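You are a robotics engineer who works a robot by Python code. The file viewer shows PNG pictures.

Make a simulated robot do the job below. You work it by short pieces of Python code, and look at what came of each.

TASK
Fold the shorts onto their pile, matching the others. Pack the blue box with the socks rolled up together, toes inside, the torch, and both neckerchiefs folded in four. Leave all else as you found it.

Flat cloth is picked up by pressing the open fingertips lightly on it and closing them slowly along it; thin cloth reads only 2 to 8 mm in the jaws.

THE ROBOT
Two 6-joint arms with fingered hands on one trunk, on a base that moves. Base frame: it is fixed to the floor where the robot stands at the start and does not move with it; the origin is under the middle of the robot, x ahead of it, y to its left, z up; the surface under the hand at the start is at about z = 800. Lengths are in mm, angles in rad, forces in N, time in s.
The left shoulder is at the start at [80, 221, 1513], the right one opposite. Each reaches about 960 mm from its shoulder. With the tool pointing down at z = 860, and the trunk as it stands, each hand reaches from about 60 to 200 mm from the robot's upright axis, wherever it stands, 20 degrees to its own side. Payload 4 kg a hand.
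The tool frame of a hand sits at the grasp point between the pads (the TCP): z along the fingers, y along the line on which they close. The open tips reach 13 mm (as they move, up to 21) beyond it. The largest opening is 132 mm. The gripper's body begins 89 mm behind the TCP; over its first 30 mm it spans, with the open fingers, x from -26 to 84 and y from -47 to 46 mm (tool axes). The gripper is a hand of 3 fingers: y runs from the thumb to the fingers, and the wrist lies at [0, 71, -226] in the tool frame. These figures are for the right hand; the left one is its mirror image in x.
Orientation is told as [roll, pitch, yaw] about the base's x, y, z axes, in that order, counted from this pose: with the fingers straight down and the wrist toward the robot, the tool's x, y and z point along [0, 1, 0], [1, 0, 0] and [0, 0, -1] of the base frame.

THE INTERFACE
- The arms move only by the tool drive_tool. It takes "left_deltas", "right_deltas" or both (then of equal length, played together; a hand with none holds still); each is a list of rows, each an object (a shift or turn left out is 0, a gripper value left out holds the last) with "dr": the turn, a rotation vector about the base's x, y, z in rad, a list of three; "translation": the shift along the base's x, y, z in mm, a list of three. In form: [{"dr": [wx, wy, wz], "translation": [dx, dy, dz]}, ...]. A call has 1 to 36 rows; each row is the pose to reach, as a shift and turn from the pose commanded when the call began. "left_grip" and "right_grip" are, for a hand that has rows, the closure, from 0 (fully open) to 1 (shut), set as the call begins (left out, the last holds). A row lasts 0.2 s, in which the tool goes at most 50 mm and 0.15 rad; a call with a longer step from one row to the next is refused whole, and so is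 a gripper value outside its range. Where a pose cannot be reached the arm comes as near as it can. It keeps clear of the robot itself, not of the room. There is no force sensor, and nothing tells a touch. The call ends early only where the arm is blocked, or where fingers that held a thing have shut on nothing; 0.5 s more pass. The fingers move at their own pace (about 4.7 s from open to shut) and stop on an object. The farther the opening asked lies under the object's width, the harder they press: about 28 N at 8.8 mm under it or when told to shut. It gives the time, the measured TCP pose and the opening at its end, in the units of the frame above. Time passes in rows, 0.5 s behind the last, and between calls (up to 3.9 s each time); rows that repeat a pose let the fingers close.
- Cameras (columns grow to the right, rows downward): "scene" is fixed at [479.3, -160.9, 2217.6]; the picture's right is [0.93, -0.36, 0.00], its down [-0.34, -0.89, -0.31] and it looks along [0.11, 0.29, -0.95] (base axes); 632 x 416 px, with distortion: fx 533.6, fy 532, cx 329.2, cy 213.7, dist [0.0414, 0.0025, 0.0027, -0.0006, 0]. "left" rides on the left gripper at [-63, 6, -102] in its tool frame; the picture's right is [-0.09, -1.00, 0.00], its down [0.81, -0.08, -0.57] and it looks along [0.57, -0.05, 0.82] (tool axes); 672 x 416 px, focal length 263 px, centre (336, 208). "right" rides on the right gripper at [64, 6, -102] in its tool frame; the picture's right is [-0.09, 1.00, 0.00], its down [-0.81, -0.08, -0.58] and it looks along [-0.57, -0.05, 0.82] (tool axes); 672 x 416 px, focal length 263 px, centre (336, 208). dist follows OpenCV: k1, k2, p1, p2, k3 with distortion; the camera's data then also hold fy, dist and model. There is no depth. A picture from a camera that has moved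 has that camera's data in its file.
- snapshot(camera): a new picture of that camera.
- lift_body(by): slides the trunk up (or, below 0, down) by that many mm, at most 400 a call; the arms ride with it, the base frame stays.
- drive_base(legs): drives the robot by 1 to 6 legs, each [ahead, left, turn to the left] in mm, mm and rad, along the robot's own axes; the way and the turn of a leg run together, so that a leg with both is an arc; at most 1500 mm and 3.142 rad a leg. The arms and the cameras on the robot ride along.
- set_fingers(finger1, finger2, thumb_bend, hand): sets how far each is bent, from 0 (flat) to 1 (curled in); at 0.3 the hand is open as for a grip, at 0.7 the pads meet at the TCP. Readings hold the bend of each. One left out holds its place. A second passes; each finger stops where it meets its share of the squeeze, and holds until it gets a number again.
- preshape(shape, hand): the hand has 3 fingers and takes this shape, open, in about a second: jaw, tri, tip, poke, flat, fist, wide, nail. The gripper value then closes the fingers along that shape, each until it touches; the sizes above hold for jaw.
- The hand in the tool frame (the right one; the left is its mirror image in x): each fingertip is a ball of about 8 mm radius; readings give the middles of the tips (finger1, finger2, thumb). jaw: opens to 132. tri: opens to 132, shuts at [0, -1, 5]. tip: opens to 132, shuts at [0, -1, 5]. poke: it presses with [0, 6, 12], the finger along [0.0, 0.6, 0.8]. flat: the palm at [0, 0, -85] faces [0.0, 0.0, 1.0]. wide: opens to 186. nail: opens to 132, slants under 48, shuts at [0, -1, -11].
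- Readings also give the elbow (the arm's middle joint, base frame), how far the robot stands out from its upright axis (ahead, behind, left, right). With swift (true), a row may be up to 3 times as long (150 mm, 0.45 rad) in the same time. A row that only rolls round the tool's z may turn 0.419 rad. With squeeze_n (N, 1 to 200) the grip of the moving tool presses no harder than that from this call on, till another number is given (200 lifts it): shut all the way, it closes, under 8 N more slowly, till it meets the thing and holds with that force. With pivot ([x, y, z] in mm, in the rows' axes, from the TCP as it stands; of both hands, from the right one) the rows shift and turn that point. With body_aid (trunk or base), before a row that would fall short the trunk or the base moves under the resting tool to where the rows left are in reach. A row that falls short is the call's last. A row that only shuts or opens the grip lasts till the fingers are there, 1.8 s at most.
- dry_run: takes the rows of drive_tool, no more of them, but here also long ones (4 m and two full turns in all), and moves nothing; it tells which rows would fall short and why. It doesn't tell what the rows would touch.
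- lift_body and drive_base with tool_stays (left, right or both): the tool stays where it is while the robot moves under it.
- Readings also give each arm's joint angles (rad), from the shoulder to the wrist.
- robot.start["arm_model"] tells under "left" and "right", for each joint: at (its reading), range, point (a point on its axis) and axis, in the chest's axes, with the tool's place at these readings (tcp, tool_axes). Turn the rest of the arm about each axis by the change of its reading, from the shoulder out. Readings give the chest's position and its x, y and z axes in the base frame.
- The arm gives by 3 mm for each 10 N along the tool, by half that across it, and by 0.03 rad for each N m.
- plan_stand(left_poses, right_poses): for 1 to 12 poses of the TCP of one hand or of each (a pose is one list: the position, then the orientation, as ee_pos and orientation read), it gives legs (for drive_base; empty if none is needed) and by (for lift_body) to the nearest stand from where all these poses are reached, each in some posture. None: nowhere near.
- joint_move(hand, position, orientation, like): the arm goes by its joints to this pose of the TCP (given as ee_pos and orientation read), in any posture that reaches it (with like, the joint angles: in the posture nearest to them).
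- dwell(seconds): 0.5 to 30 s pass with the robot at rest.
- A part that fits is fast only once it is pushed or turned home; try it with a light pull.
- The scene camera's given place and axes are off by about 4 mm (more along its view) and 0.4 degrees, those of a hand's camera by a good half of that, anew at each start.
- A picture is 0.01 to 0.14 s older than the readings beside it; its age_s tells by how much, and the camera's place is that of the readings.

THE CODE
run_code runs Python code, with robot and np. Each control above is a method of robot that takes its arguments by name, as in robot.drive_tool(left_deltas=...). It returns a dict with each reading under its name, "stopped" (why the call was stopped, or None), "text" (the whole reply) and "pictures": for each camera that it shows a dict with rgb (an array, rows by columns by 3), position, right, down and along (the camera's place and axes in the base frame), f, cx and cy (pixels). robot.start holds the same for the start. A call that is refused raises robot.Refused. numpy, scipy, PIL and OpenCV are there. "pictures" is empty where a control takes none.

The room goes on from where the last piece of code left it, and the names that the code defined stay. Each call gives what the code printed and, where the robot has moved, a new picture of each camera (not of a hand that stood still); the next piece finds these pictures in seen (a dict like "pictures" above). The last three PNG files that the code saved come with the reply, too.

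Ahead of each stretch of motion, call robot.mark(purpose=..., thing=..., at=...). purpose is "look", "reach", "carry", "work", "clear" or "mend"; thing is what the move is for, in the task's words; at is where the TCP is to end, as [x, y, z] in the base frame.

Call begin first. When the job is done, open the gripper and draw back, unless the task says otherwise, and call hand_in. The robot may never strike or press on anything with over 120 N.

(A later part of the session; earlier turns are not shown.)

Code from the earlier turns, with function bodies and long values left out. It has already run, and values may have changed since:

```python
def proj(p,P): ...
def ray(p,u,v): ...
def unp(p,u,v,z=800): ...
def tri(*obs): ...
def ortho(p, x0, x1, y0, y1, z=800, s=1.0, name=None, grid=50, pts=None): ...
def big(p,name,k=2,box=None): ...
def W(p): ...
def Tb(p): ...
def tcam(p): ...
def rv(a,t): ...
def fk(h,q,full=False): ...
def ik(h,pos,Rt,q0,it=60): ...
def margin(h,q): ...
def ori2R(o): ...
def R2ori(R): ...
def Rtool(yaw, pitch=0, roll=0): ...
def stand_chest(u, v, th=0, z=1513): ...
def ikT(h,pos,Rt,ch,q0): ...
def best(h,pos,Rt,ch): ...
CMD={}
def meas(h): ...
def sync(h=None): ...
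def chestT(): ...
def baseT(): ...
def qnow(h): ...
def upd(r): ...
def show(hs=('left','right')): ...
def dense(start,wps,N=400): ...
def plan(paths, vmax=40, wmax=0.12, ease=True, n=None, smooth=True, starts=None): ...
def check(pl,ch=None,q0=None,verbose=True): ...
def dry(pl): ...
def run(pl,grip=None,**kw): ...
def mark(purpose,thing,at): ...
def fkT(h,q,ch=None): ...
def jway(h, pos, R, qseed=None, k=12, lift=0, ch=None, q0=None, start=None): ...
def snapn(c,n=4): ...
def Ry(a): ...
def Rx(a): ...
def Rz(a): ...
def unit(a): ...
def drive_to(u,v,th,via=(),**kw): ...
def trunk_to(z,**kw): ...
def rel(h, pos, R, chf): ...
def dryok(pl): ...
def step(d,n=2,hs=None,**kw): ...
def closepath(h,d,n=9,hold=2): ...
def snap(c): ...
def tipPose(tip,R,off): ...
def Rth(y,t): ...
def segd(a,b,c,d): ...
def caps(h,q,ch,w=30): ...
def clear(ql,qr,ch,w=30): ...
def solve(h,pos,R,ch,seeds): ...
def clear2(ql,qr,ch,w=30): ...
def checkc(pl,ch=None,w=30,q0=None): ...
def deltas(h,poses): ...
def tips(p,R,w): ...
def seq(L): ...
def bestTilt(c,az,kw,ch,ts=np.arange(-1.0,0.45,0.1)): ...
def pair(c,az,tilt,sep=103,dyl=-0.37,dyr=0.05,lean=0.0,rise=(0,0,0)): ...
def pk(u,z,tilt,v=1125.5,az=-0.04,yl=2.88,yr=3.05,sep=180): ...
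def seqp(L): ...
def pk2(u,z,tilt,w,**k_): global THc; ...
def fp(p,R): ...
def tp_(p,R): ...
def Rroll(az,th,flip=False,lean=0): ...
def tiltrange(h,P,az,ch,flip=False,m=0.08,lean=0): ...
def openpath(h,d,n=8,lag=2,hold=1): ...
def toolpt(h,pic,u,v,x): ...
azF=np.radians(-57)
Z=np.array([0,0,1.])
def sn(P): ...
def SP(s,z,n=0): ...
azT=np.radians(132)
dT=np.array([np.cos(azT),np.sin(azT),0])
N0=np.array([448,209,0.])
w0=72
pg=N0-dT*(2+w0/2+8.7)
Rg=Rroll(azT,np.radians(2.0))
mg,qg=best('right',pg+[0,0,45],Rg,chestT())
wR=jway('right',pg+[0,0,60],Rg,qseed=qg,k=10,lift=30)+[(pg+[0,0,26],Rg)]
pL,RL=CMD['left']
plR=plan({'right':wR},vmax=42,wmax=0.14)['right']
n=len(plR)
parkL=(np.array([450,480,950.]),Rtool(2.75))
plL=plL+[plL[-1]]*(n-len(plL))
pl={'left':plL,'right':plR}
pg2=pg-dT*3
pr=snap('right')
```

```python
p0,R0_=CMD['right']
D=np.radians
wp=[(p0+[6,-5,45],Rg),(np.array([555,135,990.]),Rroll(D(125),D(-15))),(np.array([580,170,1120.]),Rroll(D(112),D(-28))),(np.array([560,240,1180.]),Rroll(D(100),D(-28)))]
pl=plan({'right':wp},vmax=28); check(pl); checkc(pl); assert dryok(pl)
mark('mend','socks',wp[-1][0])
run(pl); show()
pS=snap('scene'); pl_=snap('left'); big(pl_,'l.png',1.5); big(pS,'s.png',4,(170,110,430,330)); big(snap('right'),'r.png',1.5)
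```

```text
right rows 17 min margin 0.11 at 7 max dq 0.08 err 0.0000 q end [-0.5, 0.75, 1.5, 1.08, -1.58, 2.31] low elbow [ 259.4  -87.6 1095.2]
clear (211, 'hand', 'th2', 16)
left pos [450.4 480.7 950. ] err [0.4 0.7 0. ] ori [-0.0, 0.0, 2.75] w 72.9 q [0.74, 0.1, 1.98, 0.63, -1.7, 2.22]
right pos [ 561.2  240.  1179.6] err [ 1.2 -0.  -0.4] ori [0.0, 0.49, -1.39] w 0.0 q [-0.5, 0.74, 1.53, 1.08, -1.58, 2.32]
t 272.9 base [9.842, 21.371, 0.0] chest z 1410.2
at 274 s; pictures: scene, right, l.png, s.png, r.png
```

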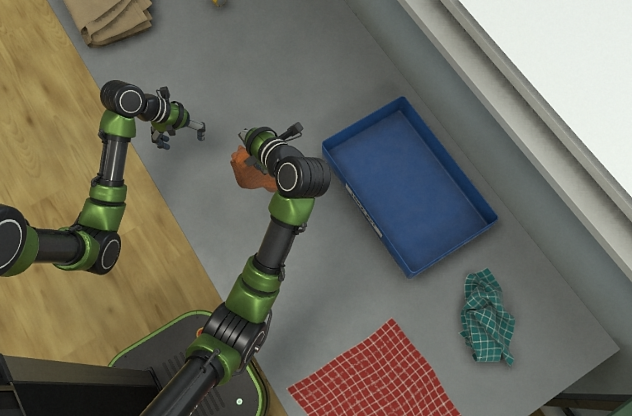

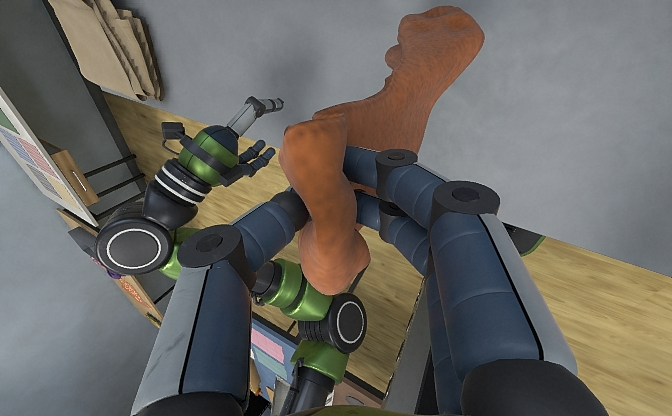

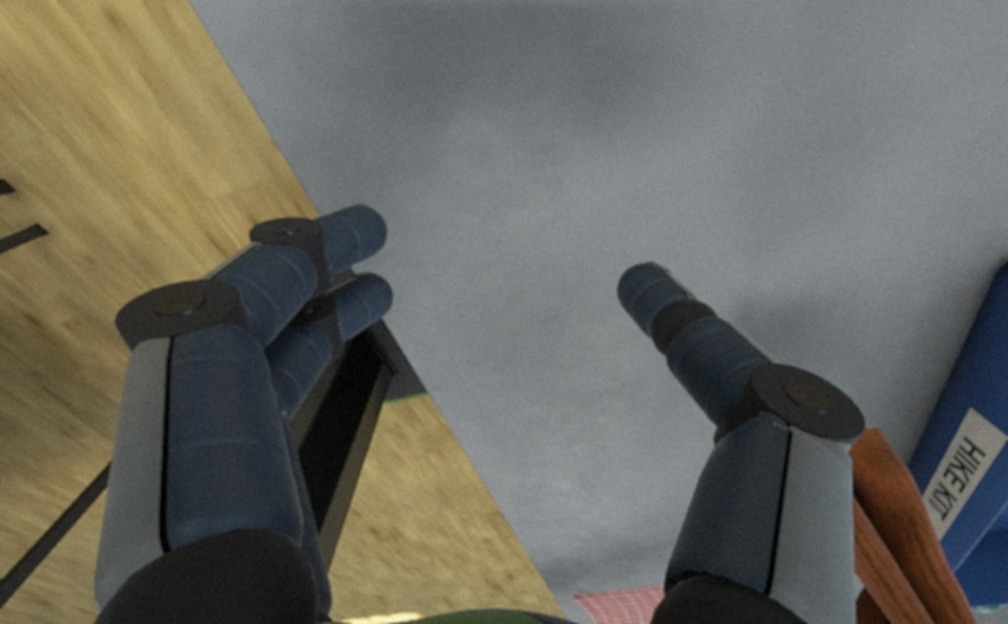

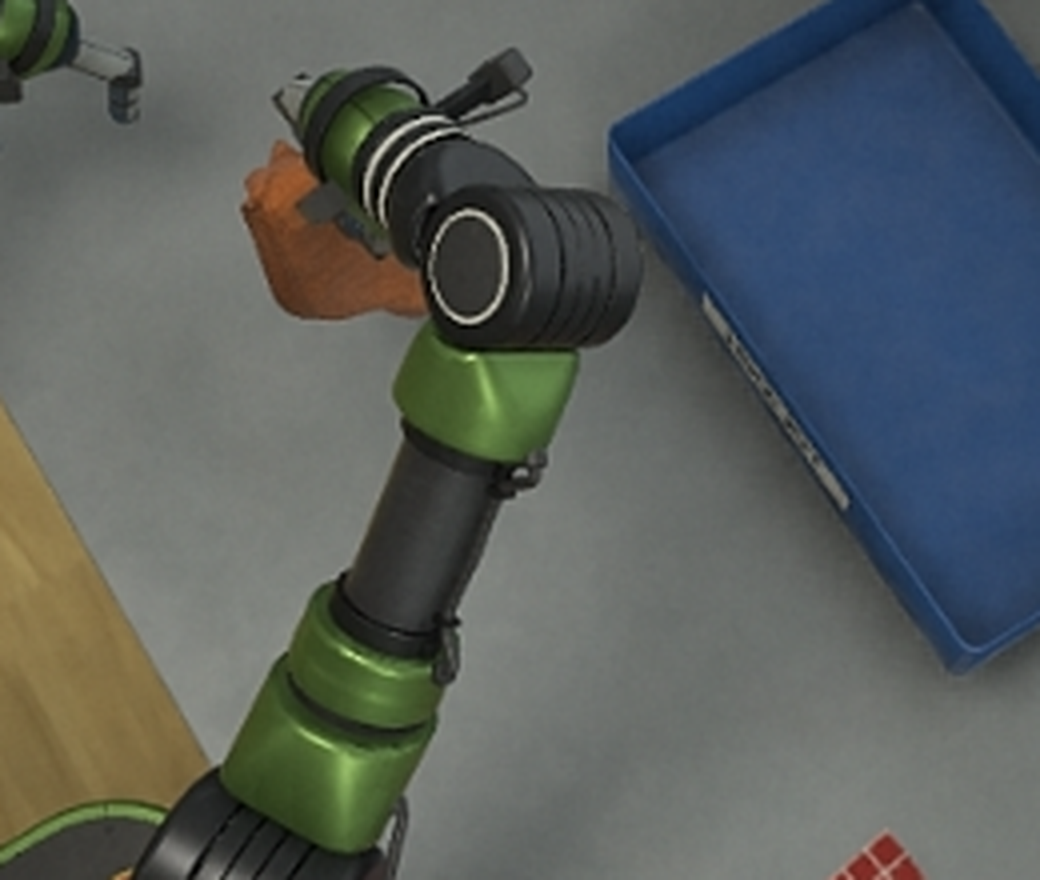

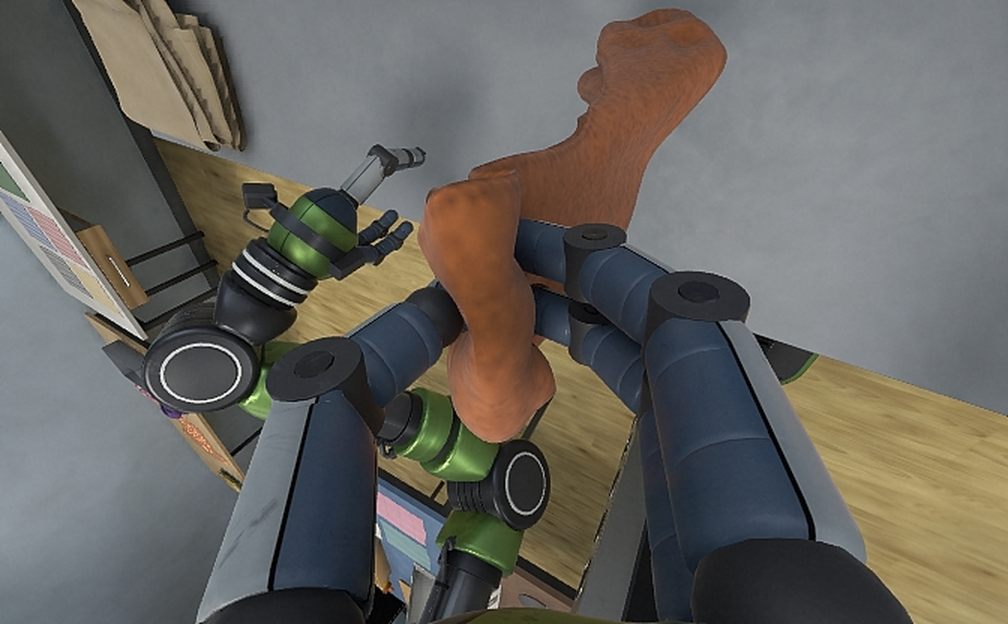

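```python
pr=snap('right'); pl_=snap('left')
big(pl_,'l.png',5,(520,260,672,416)); big(pr,'r.png',4,(300,0,520,170))
for a in[(453,7),(410,15),(484,35),(390,55)]:
    print(a,tri((pl_,583,287),(pr,*a)))
for z in(820,850,880,920,1000): print(z,unp(pl_,583,287,z),unp(pr,453,7,z),unp(pr,484,35,z),unp(pr,410,15,z),unp(pS,247,189,z))
```

```text
(453, 7) (array([633.5, 259.5, 884.6]), [9.717251544262616, 8.653247226834681])
(410, 15) (array([618.1, 296.6, 905.4]), [2.6208091983057513, 1.9388760714003792])
(484, 35) (array([628. , 230.4, 875.3]), [29.467793146694735, 28.222785666394497])
(390, 55) (array([590.9, 314.3, 920.3]), [22.904158198153123, 14.859480302104956])
820 [707.1 155.8 820. ] [625.5 265.1 820. ] [600.3 217.7 820. ] [612.6 318.6 820. ] [528. 318. 820.]
850 [676.5 205.4 850. ] [625.9 260.6 850. ] [602.5 216.4 850. ] [614.  310.6 850. ] [526.1 305.8 850. ]
880 [645.9 255.1 880. ] [626.4 256.1 880. ] [604.6 215.1 880. ] [615.3 302.5 880. ] [524.2 293.5 880. ]
920 [605.  321.3 920. ] [627.  250.1 920. ] [607.5 213.3 920. ] [617.1 291.7 920. ] [521.6 277.2 920. ]
1000 [ 523.3  453.8 1000. ] [ 628.3  238.1 1000. ] [ 613.3  209.9 1000. ] [ 620.7  270.1 1000. ] [ 516.4  244.5 1000. ]
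at 277 s; pictures: l.png, r.png
```

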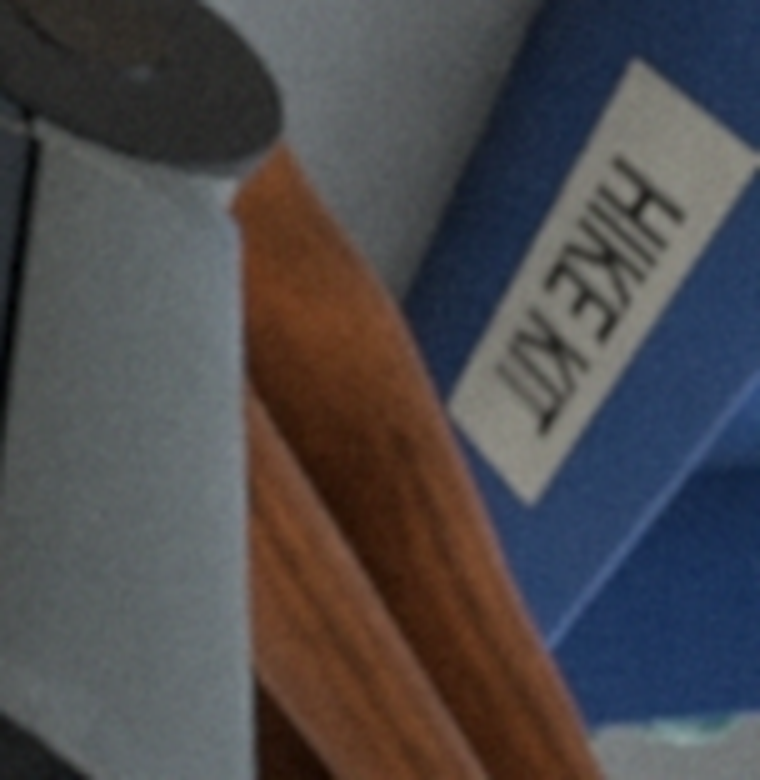

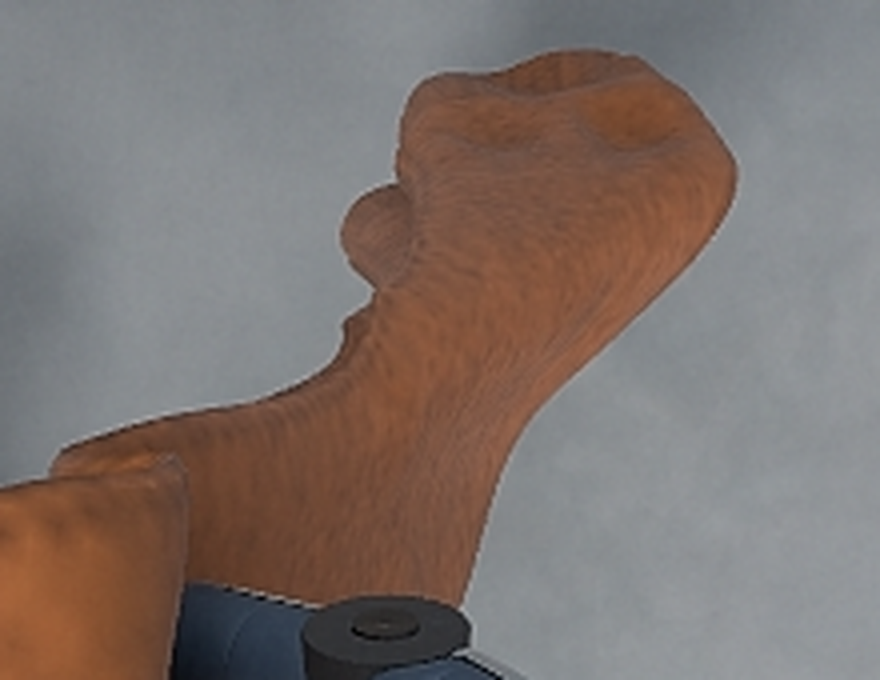

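```python
wp=[(np.array([535,300,1172.]),Rroll(D(72),D(-28))),(np.array([520,300,1140.]),Rroll(D(55),D(-26))),(np.array([515,180,1085.]),Rroll(D(55),D(-22))),(np.array([505,100,1025.]),Rroll(D(65),D(-15)))]
pl=plan({'right':wp},vmax=18,wmax=0.09); check(pl); checkc(pl); assert dryok(pl)
mark('mend','socks',wp[-1][0])
run(pl); show()
pS=snap('scene'); pl_=snap('left'); big(pl_,'l.png',1.5); big(pS,'s.png',4,(170,130,430,350)); big(snap('right'),'r.png',1.5)
```

```text
right rows 24 min margin -0.03 at 9 max dq 0.12 err 0.0000 q end [-0.47, 0.2, 2.01, 0.54, -1.4, 2.61] low elbow [ 186.1 -148.3 1050.8]
clear (138, 'hand', 'th2', 9)
left pos [450.2 480.8 950. ] err [0.2 0.8 0. ] ori [-0.0, 0.0, 2.75] w 72.9 q [0.74, 0.11, 1.98, 0.63, -1.7, 2.22]
right pos [ 505.3  100.4 1025. ] err [0.3 0.4 0. ] ori [-0.0, 0.26, -2.01] w 0.3 q [-0.47, 0.19, 2.02, 0.54, -1.4, 2.62]
t 282.7 base [9.842, 21.371, 0.0] chest z 1410.3
at 283 s; pictures: scene, right, l.png, s.png, r.png
```

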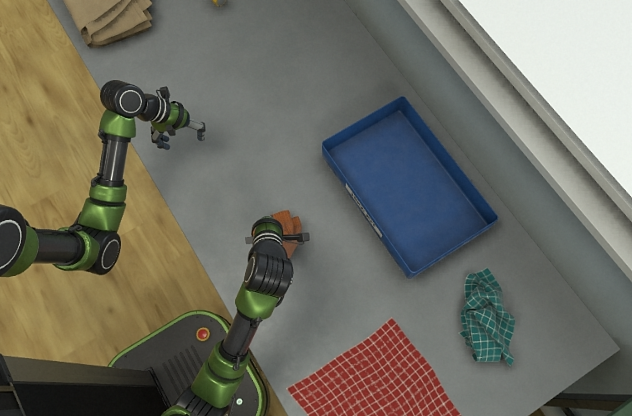

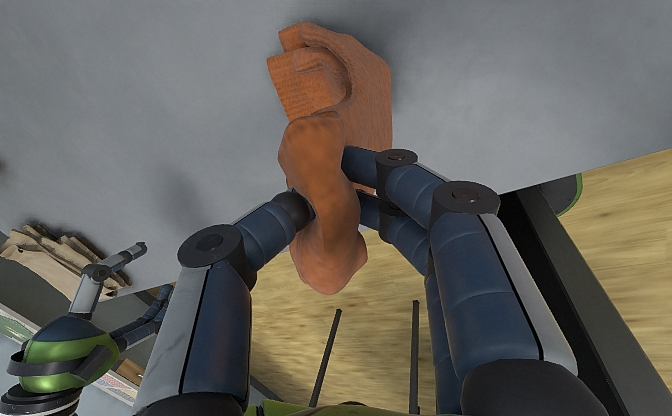

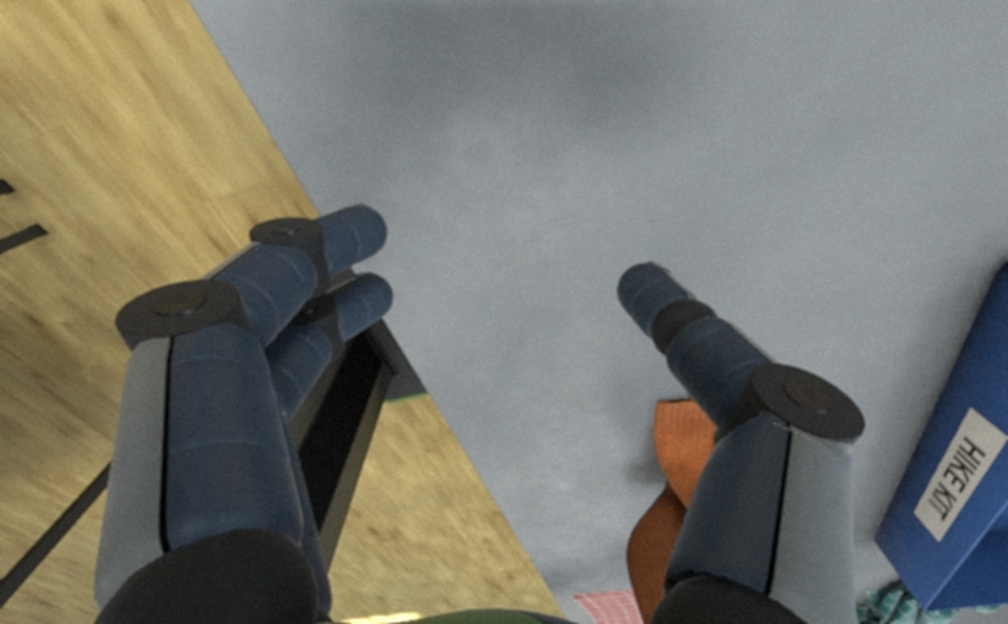

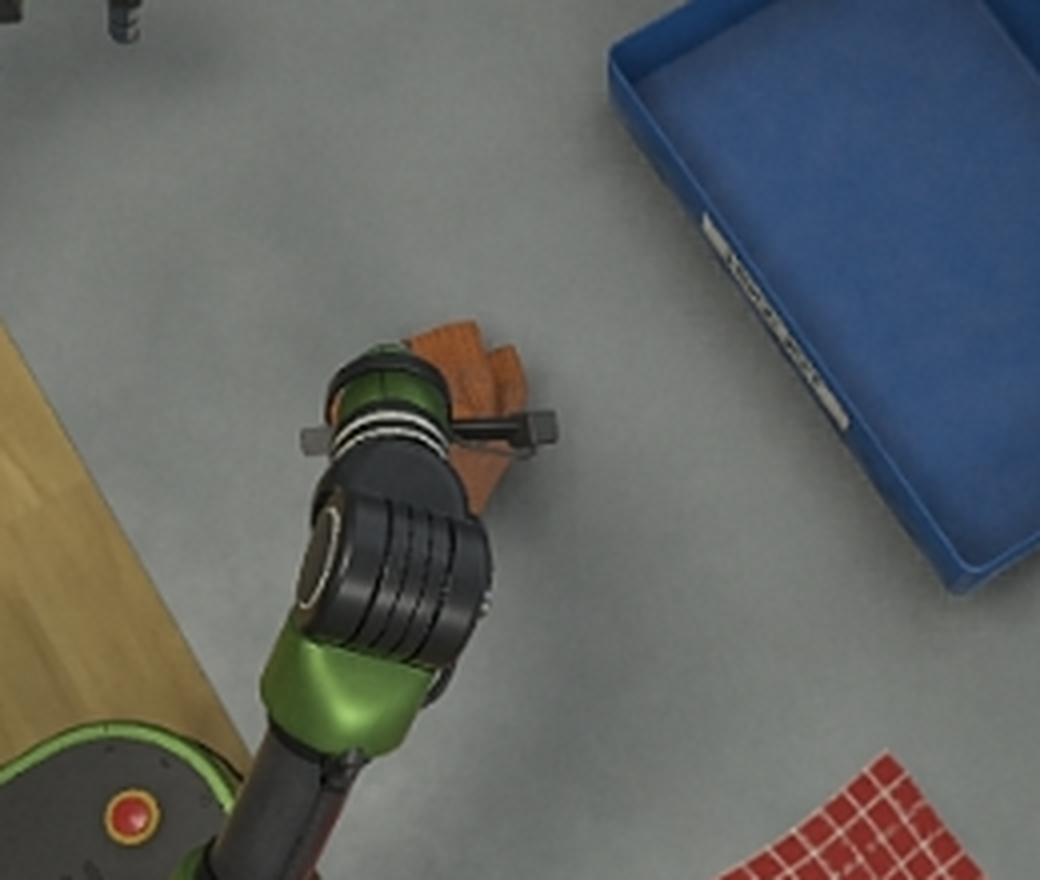

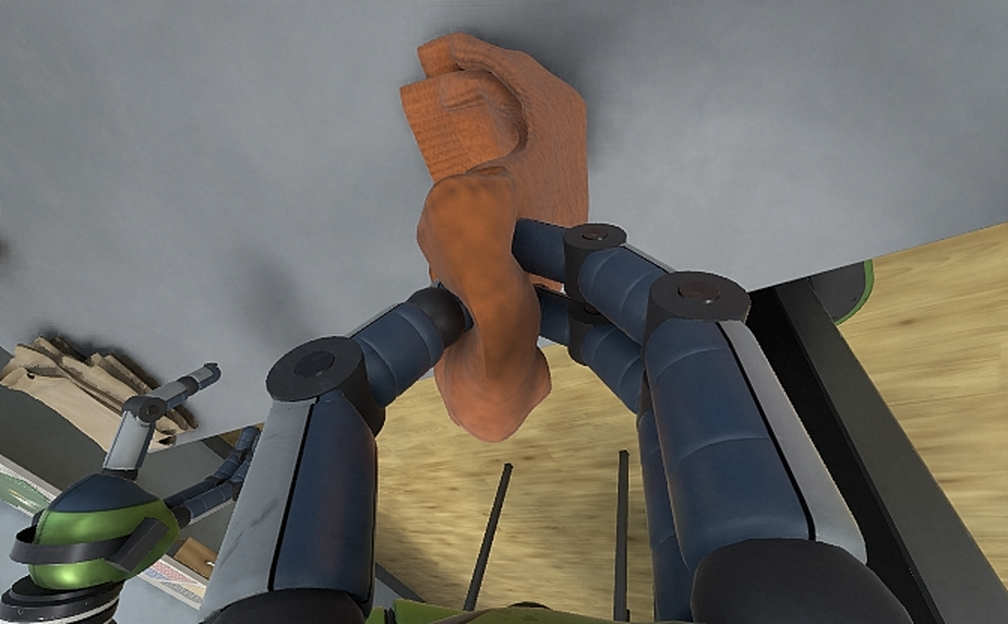

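```python
wp=[(np.array([490,5,945.]),Rroll(D(85),D(-5))),(np.array([478,-70,875.]),Rroll(D(100),D(8))),(np.array([474,-108,836.]),Rroll(D(106),D(22)))]
pl=plan({'right':wp},vmax=18,wmax=0.09); check(pl); checkc(pl); assert dryok(pl)
mark('mend','socks',wp[-1][0])
run(pl); show()
pS=snap('scene'); pl_=snap('left'); big(pl_,'l.png',3,(350,230,650,416)); ortho(pS,330,760,-200,300,z=804,s=2,name='o.png'); big(snap('right'),'r.png',1.5)
```

```text
right rows 18 min margin 0.20 at 13 max dq 0.08 err 0.0000 q end [-0.28, 0.05, 1.73, 0.32, -1.77, 1.63] low elbow [ 139.3 -183.6 1038.1]
clear (297, 'hand', 'th1', 0)
left pos [450.3 480.6 950. ] err [0.3 0.6 0. ] ori [-0.0, 0.0, 2.75] w 72.9 q [0.74, 0.11, 1.98, 0.63, -1.7, 2.22]
right pos [ 475.  -108.4  835.9] err [ 1.  -0.4 -0.1] ori [0.0, -0.38, -1.29] w 0.7 q [-0.28, 0.04, 1.75, 0.32, -1.77, 1.63]
t 290.9 base [9.842, 21.371, 0.0] chest z 1410.3
at 291 s; pictures: scene, right, l.png, o.png, r.png
```

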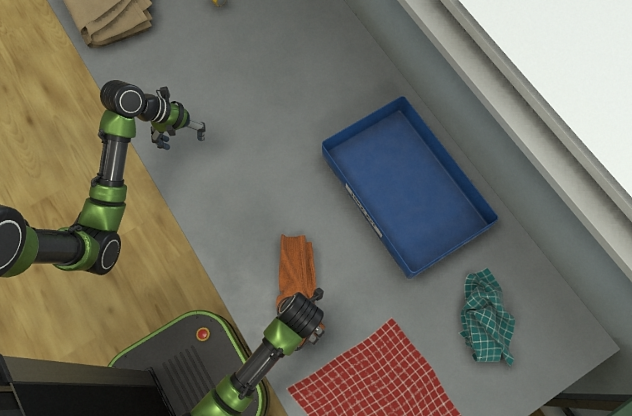

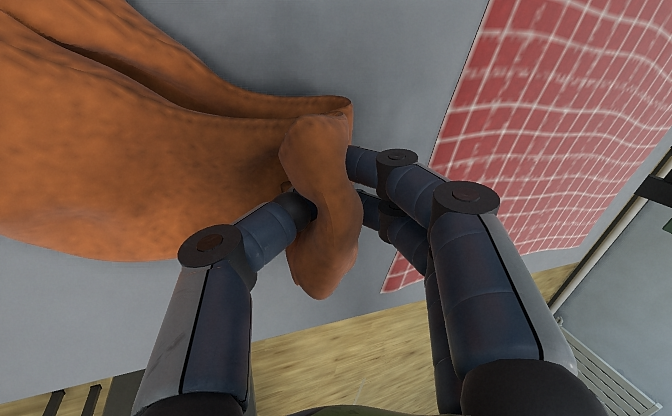

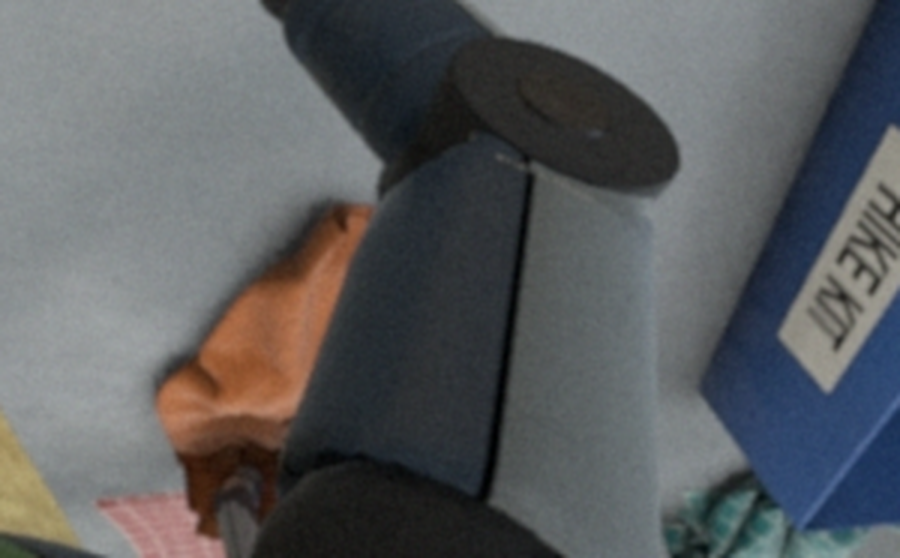

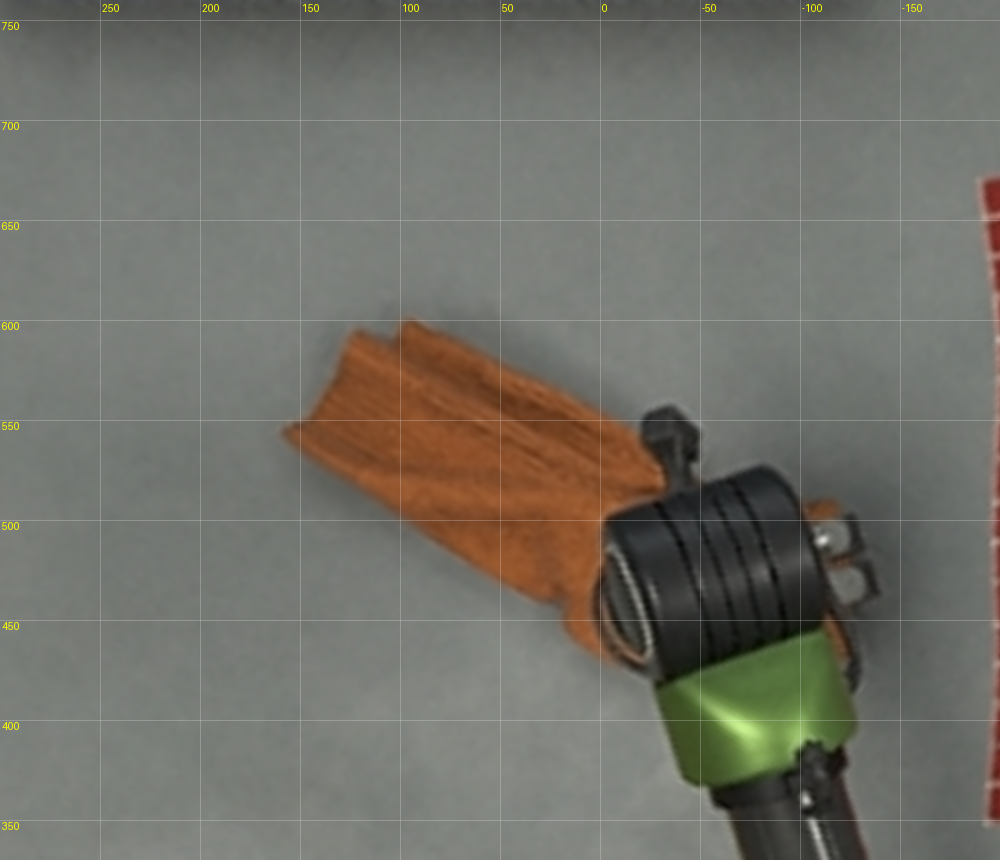

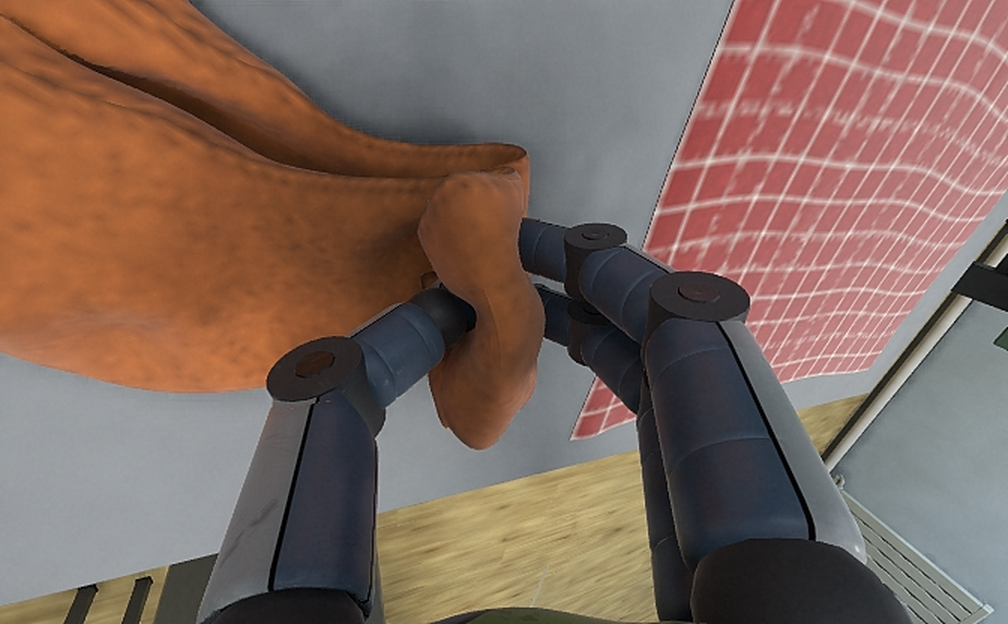

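```python
az1=D(102); d1=np.array([np.cos(az1),np.sin(az1),0]); n1=np.array([d1[1],-d1[0],0])   # n1: to the right of the rolling direction (about +u)
p0,_=CMD['right']
wp=[(p0+d1*14+Z*8,Rroll(D(104),D(38))),(p0+d1*30+Z*5,Rroll(az1,D(50))),(p0+d1*38-Z*2,Rroll(az1,D(52)))]
pl=plan({'right':wp},vmax=8,wmax=0.09); check(pl); assert dryok(pl)
mark('work','socks',wp[-1][0])
run(pl); show()
pS=snap('scene'); pl_=snap('left'); big(pl_,'l.png',3,(350,230,650,416)); ortho(pS,330,760,-200,300,z=804,s=2,name='o.png'); big(snap('right'),'r.png',1.5)
```

```text
right rows 9 min margin 0.24 at 0 max dq 0.08 err 0.0001 q end [-0.64, 0.15, 1.48, -0.19, -1.72, 1.98] low elbow [ 139.5 -182.4 1038.2]
left pos [450.2 480.7 950. ] err [0.2 0.7 0. ] ori [-0.0, 0.0, 2.75] w 72.9 q [0.74, 0.11, 1.98, 0.63, -1.7, 2.22]
right pos [466.8 -71.1 834.1] err [ 0.7 -0.2  0.1] ori [0.0, -0.9, -1.36] w 0.8 q [-0.64, 0.14, 1.5, -0.19, -1.72, 1.98]
t 293.8 base [9.842, 21.371, 0.0] chest z 1410.3
at 294 s; pictures: scene, right, l.png, o.png, r.png
```

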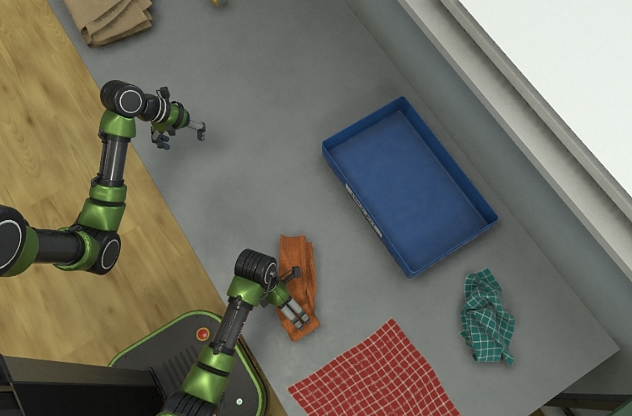

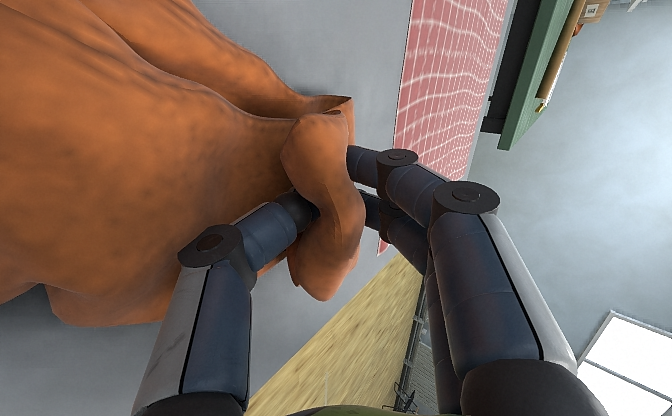

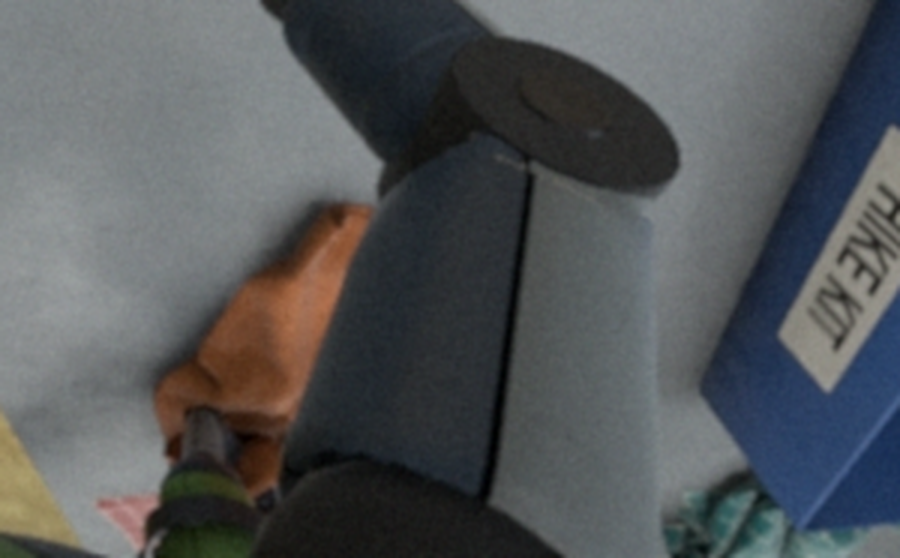

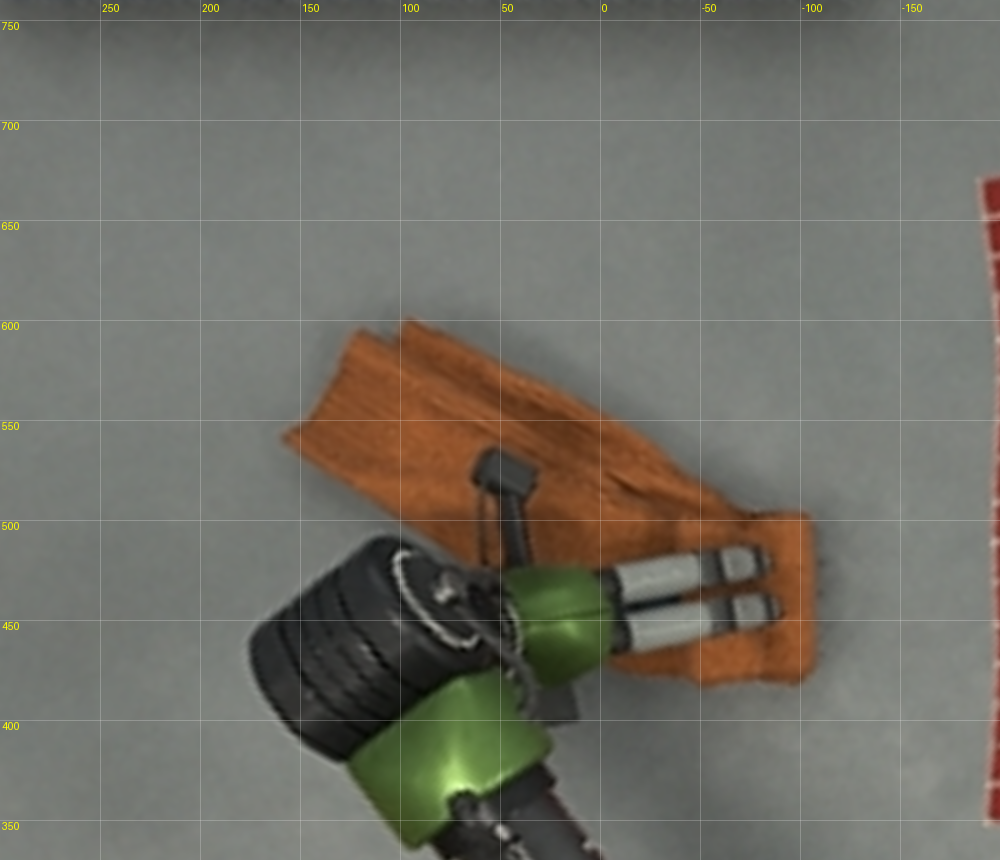

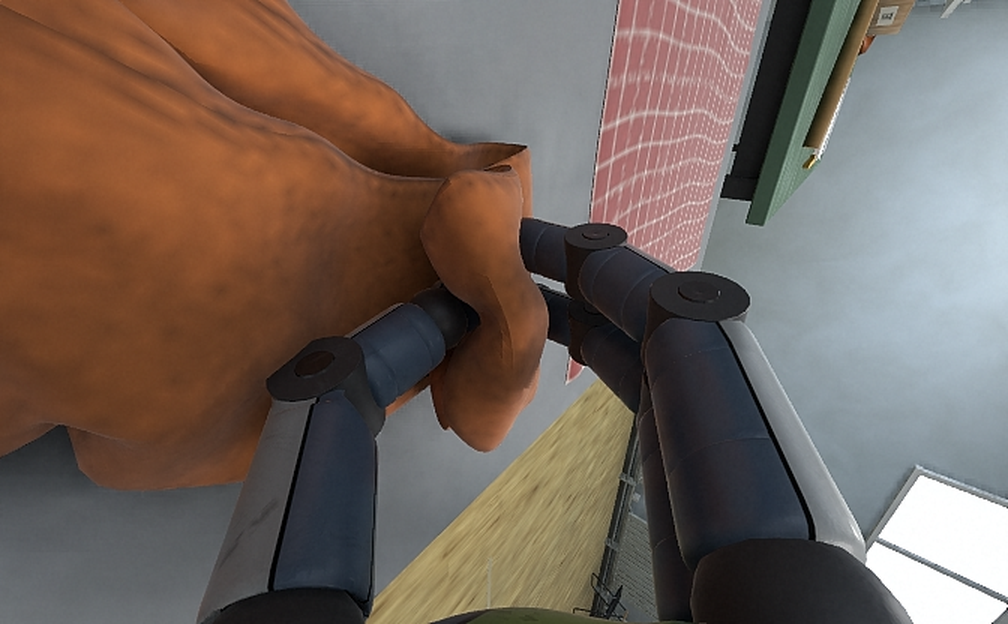

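```python
p1,R1=CMD['right']; yv=R1[:,1]
mark('clear','socks',p1+yv*10)
rows=[(p1+yv*x,R1) for x in (0,1,3,6,8,9)]
run({'right':rows},grip={'right':0.84}); show()
pS=snap('scene'); ortho(pS,380,640,-160,200,z=815,s=3,name='o.png'); big(snap('right'),'r.png',1.5); big(snap('left'),'l.png',5,(380,290,520,416))
```

```text
left pos [450.3 480.8 949.9] err [ 0.3  0.8 -0.1] ori [-0.0, 0.0, 2.75] w 72.9 q [0.74, 0.11, 1.98, 0.63, -1.7, 2.22]
right pos [468.  -76.4 840.8] err [ 0.8 -0.2 -0.3] ori [-0.0, -0.91, -1.36] w 21.8 q [-0.63, 0.13, 1.52, -0.19, -1.74, 1.96]
t 296.2 base [9.842, 21.371, 0.0] chest z 1410.2
at 297 s; pictures: scene, right, o.png, r.png, l.png
```

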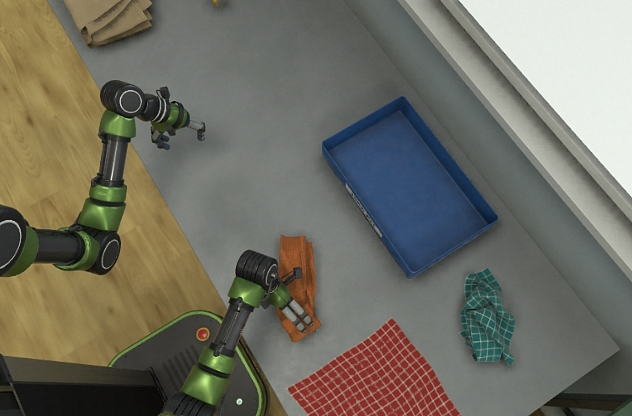

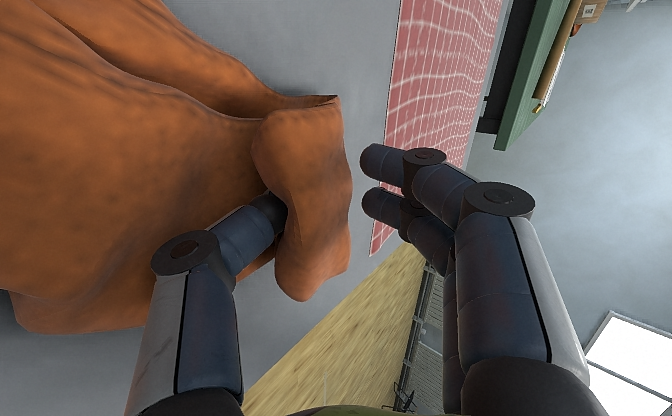

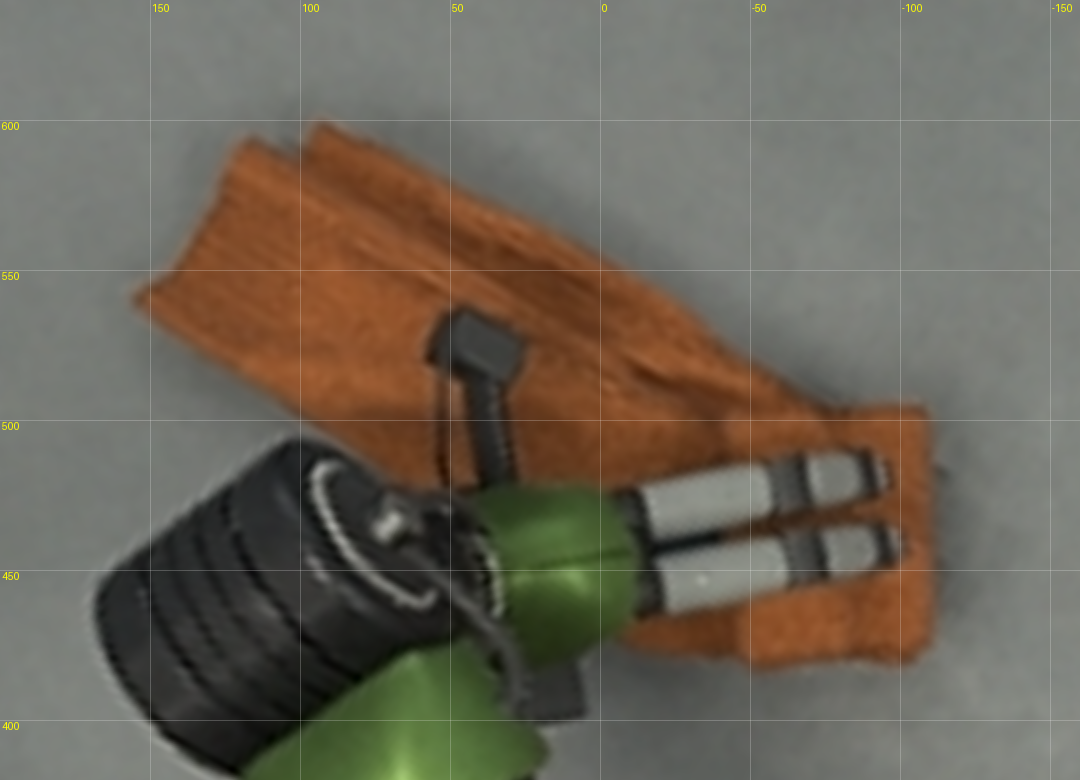

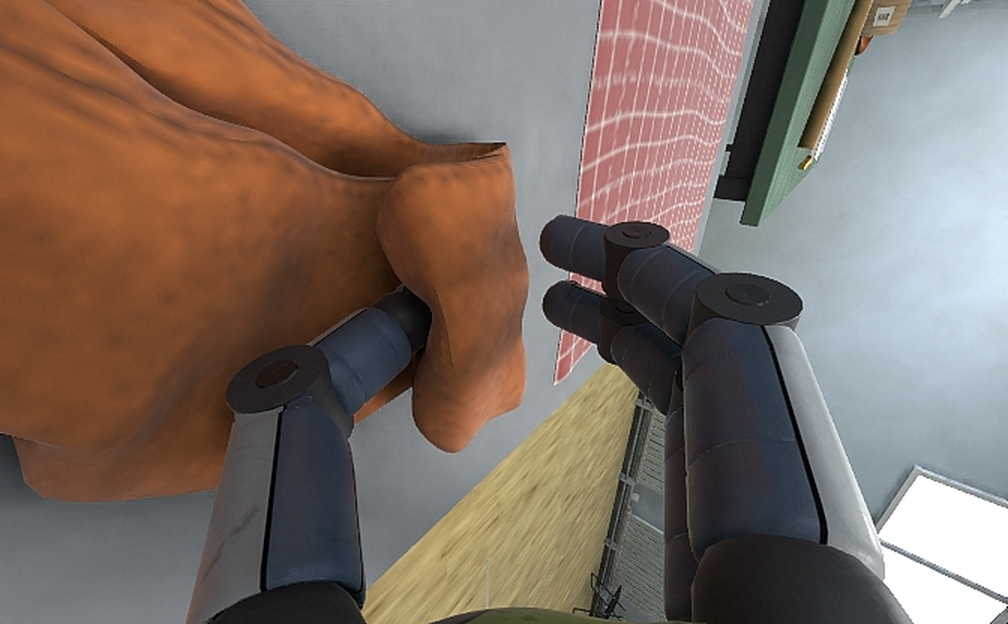

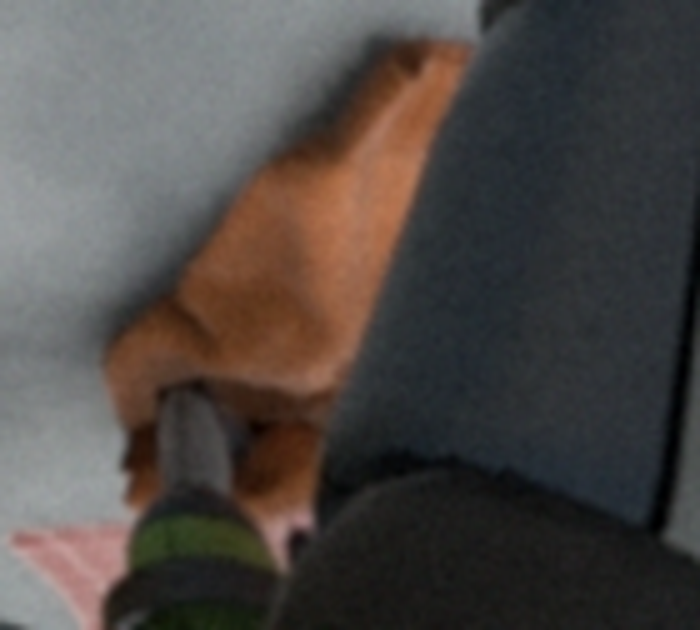

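```python
p2,R2=CMD['right']; th=tips(p2,R2,22)[2]; off=np.array([0,-19.7,4.3]); print(th)
U=np.array([1.,0,0]); V=np.array([0,1.,0])
w1=tipPose(th-U*30+V*3,Rroll(D(100),D(48)),off); w2=tipPose(th-U*62+V*8+Z*2,Rroll(D(98),D(44)),off)
w3=tipPose(th-U*72+V*14+Z*35,Rroll(D(95),D(28)),off); w4=(np.array([455,-80,895.]),Rroll(D(90),D(-15)))
plA=plan({'right':[w1,w2]},vmax=8)['right']; plB=plan({'right':[w3,w4]},vmax=16,wmax=0.12,starts={'right':w2})['right']
pl={'right':plA[:-1]+plB}; check(pl); assert dryok(pl)
mark('clear','socks',w4[0])
run(pl); show()
pS=snap('scene'); ortho(pS,380,640,-160,200,z=815,s=3,name='o.png'); big(snap('right'),'r.png',1.5); big(snap('left'),'l.png',5,(380,290,520,416))
```

```text
[465.4 -67.7 822.9]
right rows 20 min margin 0.21 at 11 max dq 0.12 err 0.0002 q end [0.02, -0.02, 1.87, 0.98, -1.75, 1.79] low elbow [  86.  -198.6 1033.8]
left pos [450.3 480.4 950.1] err [0.3 0.4 0.1] ori [-0.0, 0.0, 2.75] w 72.9 q [0.74, 0.11, 1.98, 0.63, -1.7, 2.22]
right pos [455.6 -80.6 894.7] err [ 0.6 -0.6 -0.3] ori [0.0, 0.26, -1.57] w 21.7 q [0.02, -0.03, 1.89, 0.99, -1.75, 1.79]
t 304.5 base [9.842, 21.371, 0.0] chest z 1410.3
at 305 s; pictures: scene, right, o.png, r.png, l.png
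```

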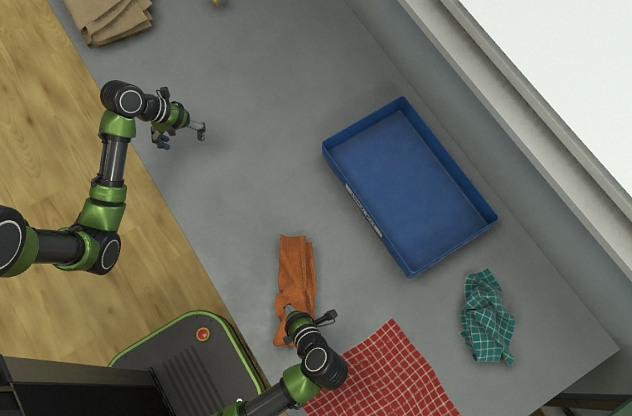

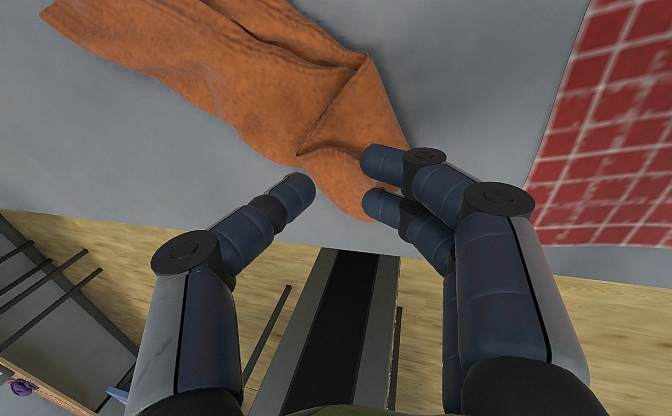

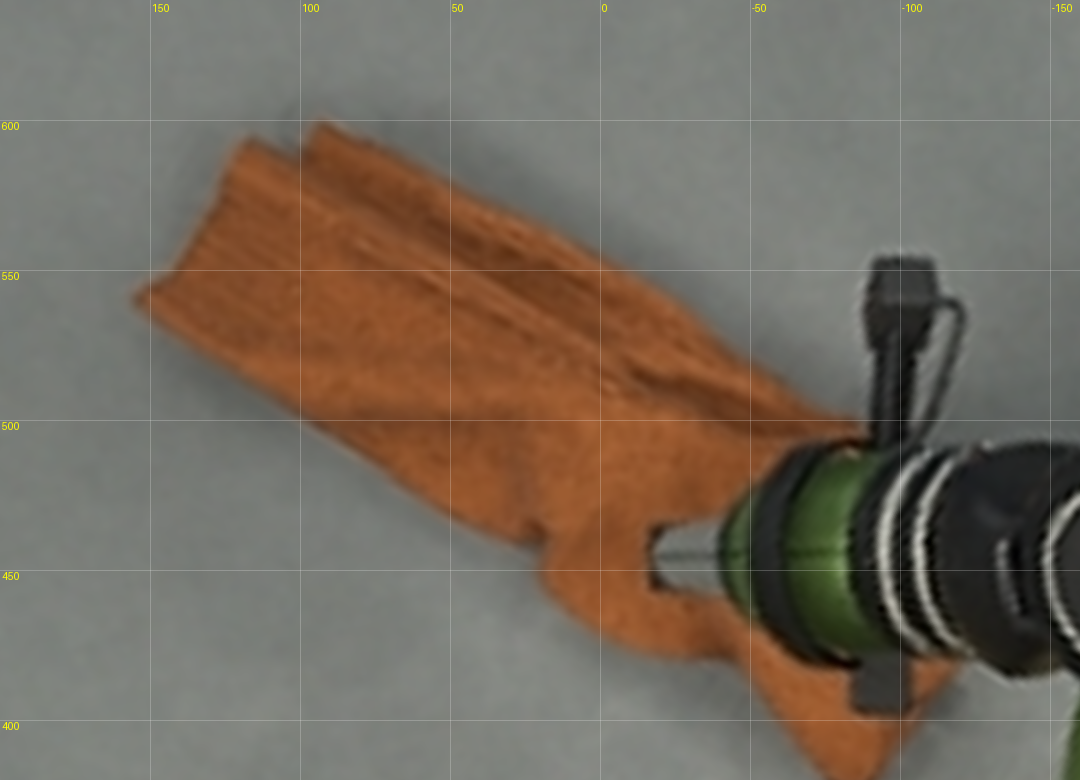

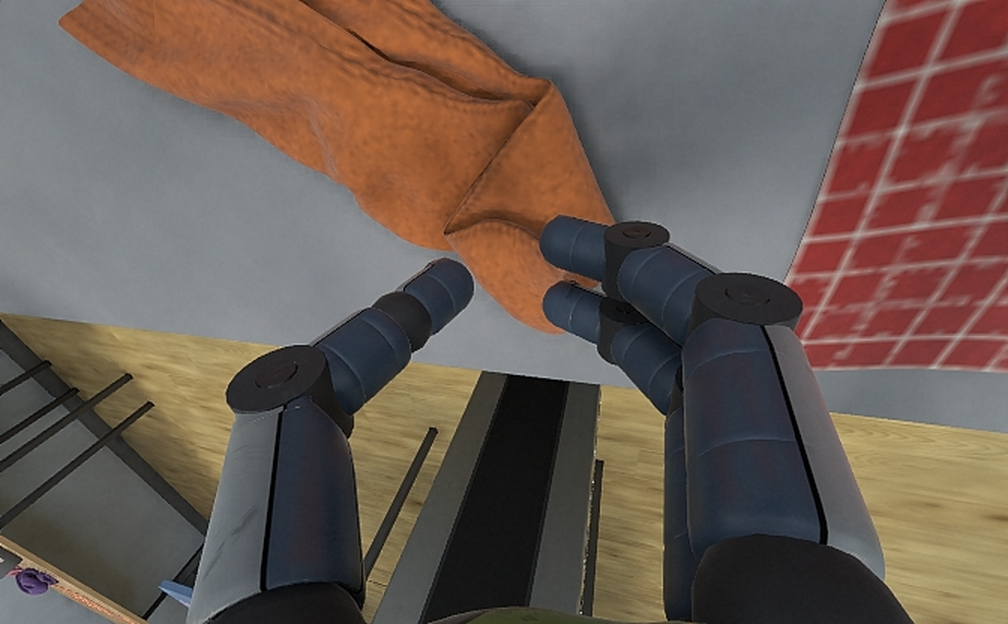

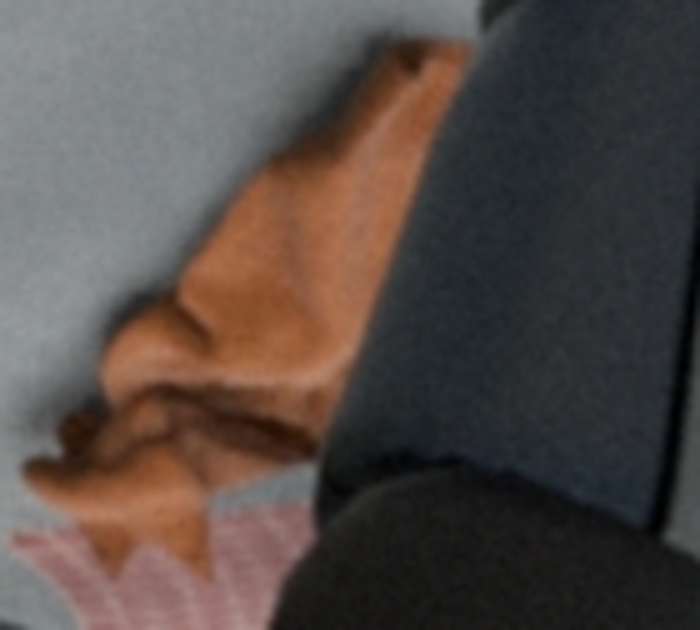

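```python
mark('mend','socks',[430,-85,905])
pl=plan({'right':[(np.array([430,-85,905.]),Rroll(D(90),D(-8)))]},n=12); check(pl)
run(pl,grip={'right':0.3}); show()
pr=snap('right'); pl_=snap('left'); pS=snap('scene')
big(pr,'r.png',4,(200,20,480,250)); ortho(pr,340,600,-160,100,z=812,s=3.5,name='o.png',grid=25); big(pl_,'l.png',7,(370,330,480,416))
```

```text
right rows 12 min margin 0.23 at 11 max dq 0.01 err 0.0001 q end [-0.04, -0.07, 2.0, 0.86, -1.78, 1.87] low elbow [  96.6 -198.8 1034. ]
left pos [450.1 480.5 950.1] err [0.1 0.5 0.1] ori [-0.0, 0.0, 2.75] w 72.9 q [0.74, 0.11, 1.98, 0.63, -1.7, 2.22]
right pos [430.1 -84.9 904.3] err [ 0.1  0.1 -0.7] ori [-0.0, 0.14, -1.57] w 92.0 q [-0.04, -0.08, 2.01, 0.87, -1.78, 1.87]
t 307.2 base [9.842, 21.371, 0.0] chest z 1410.3
at 307 s; pictures: scene, right, r.png, o.png, l.png
```

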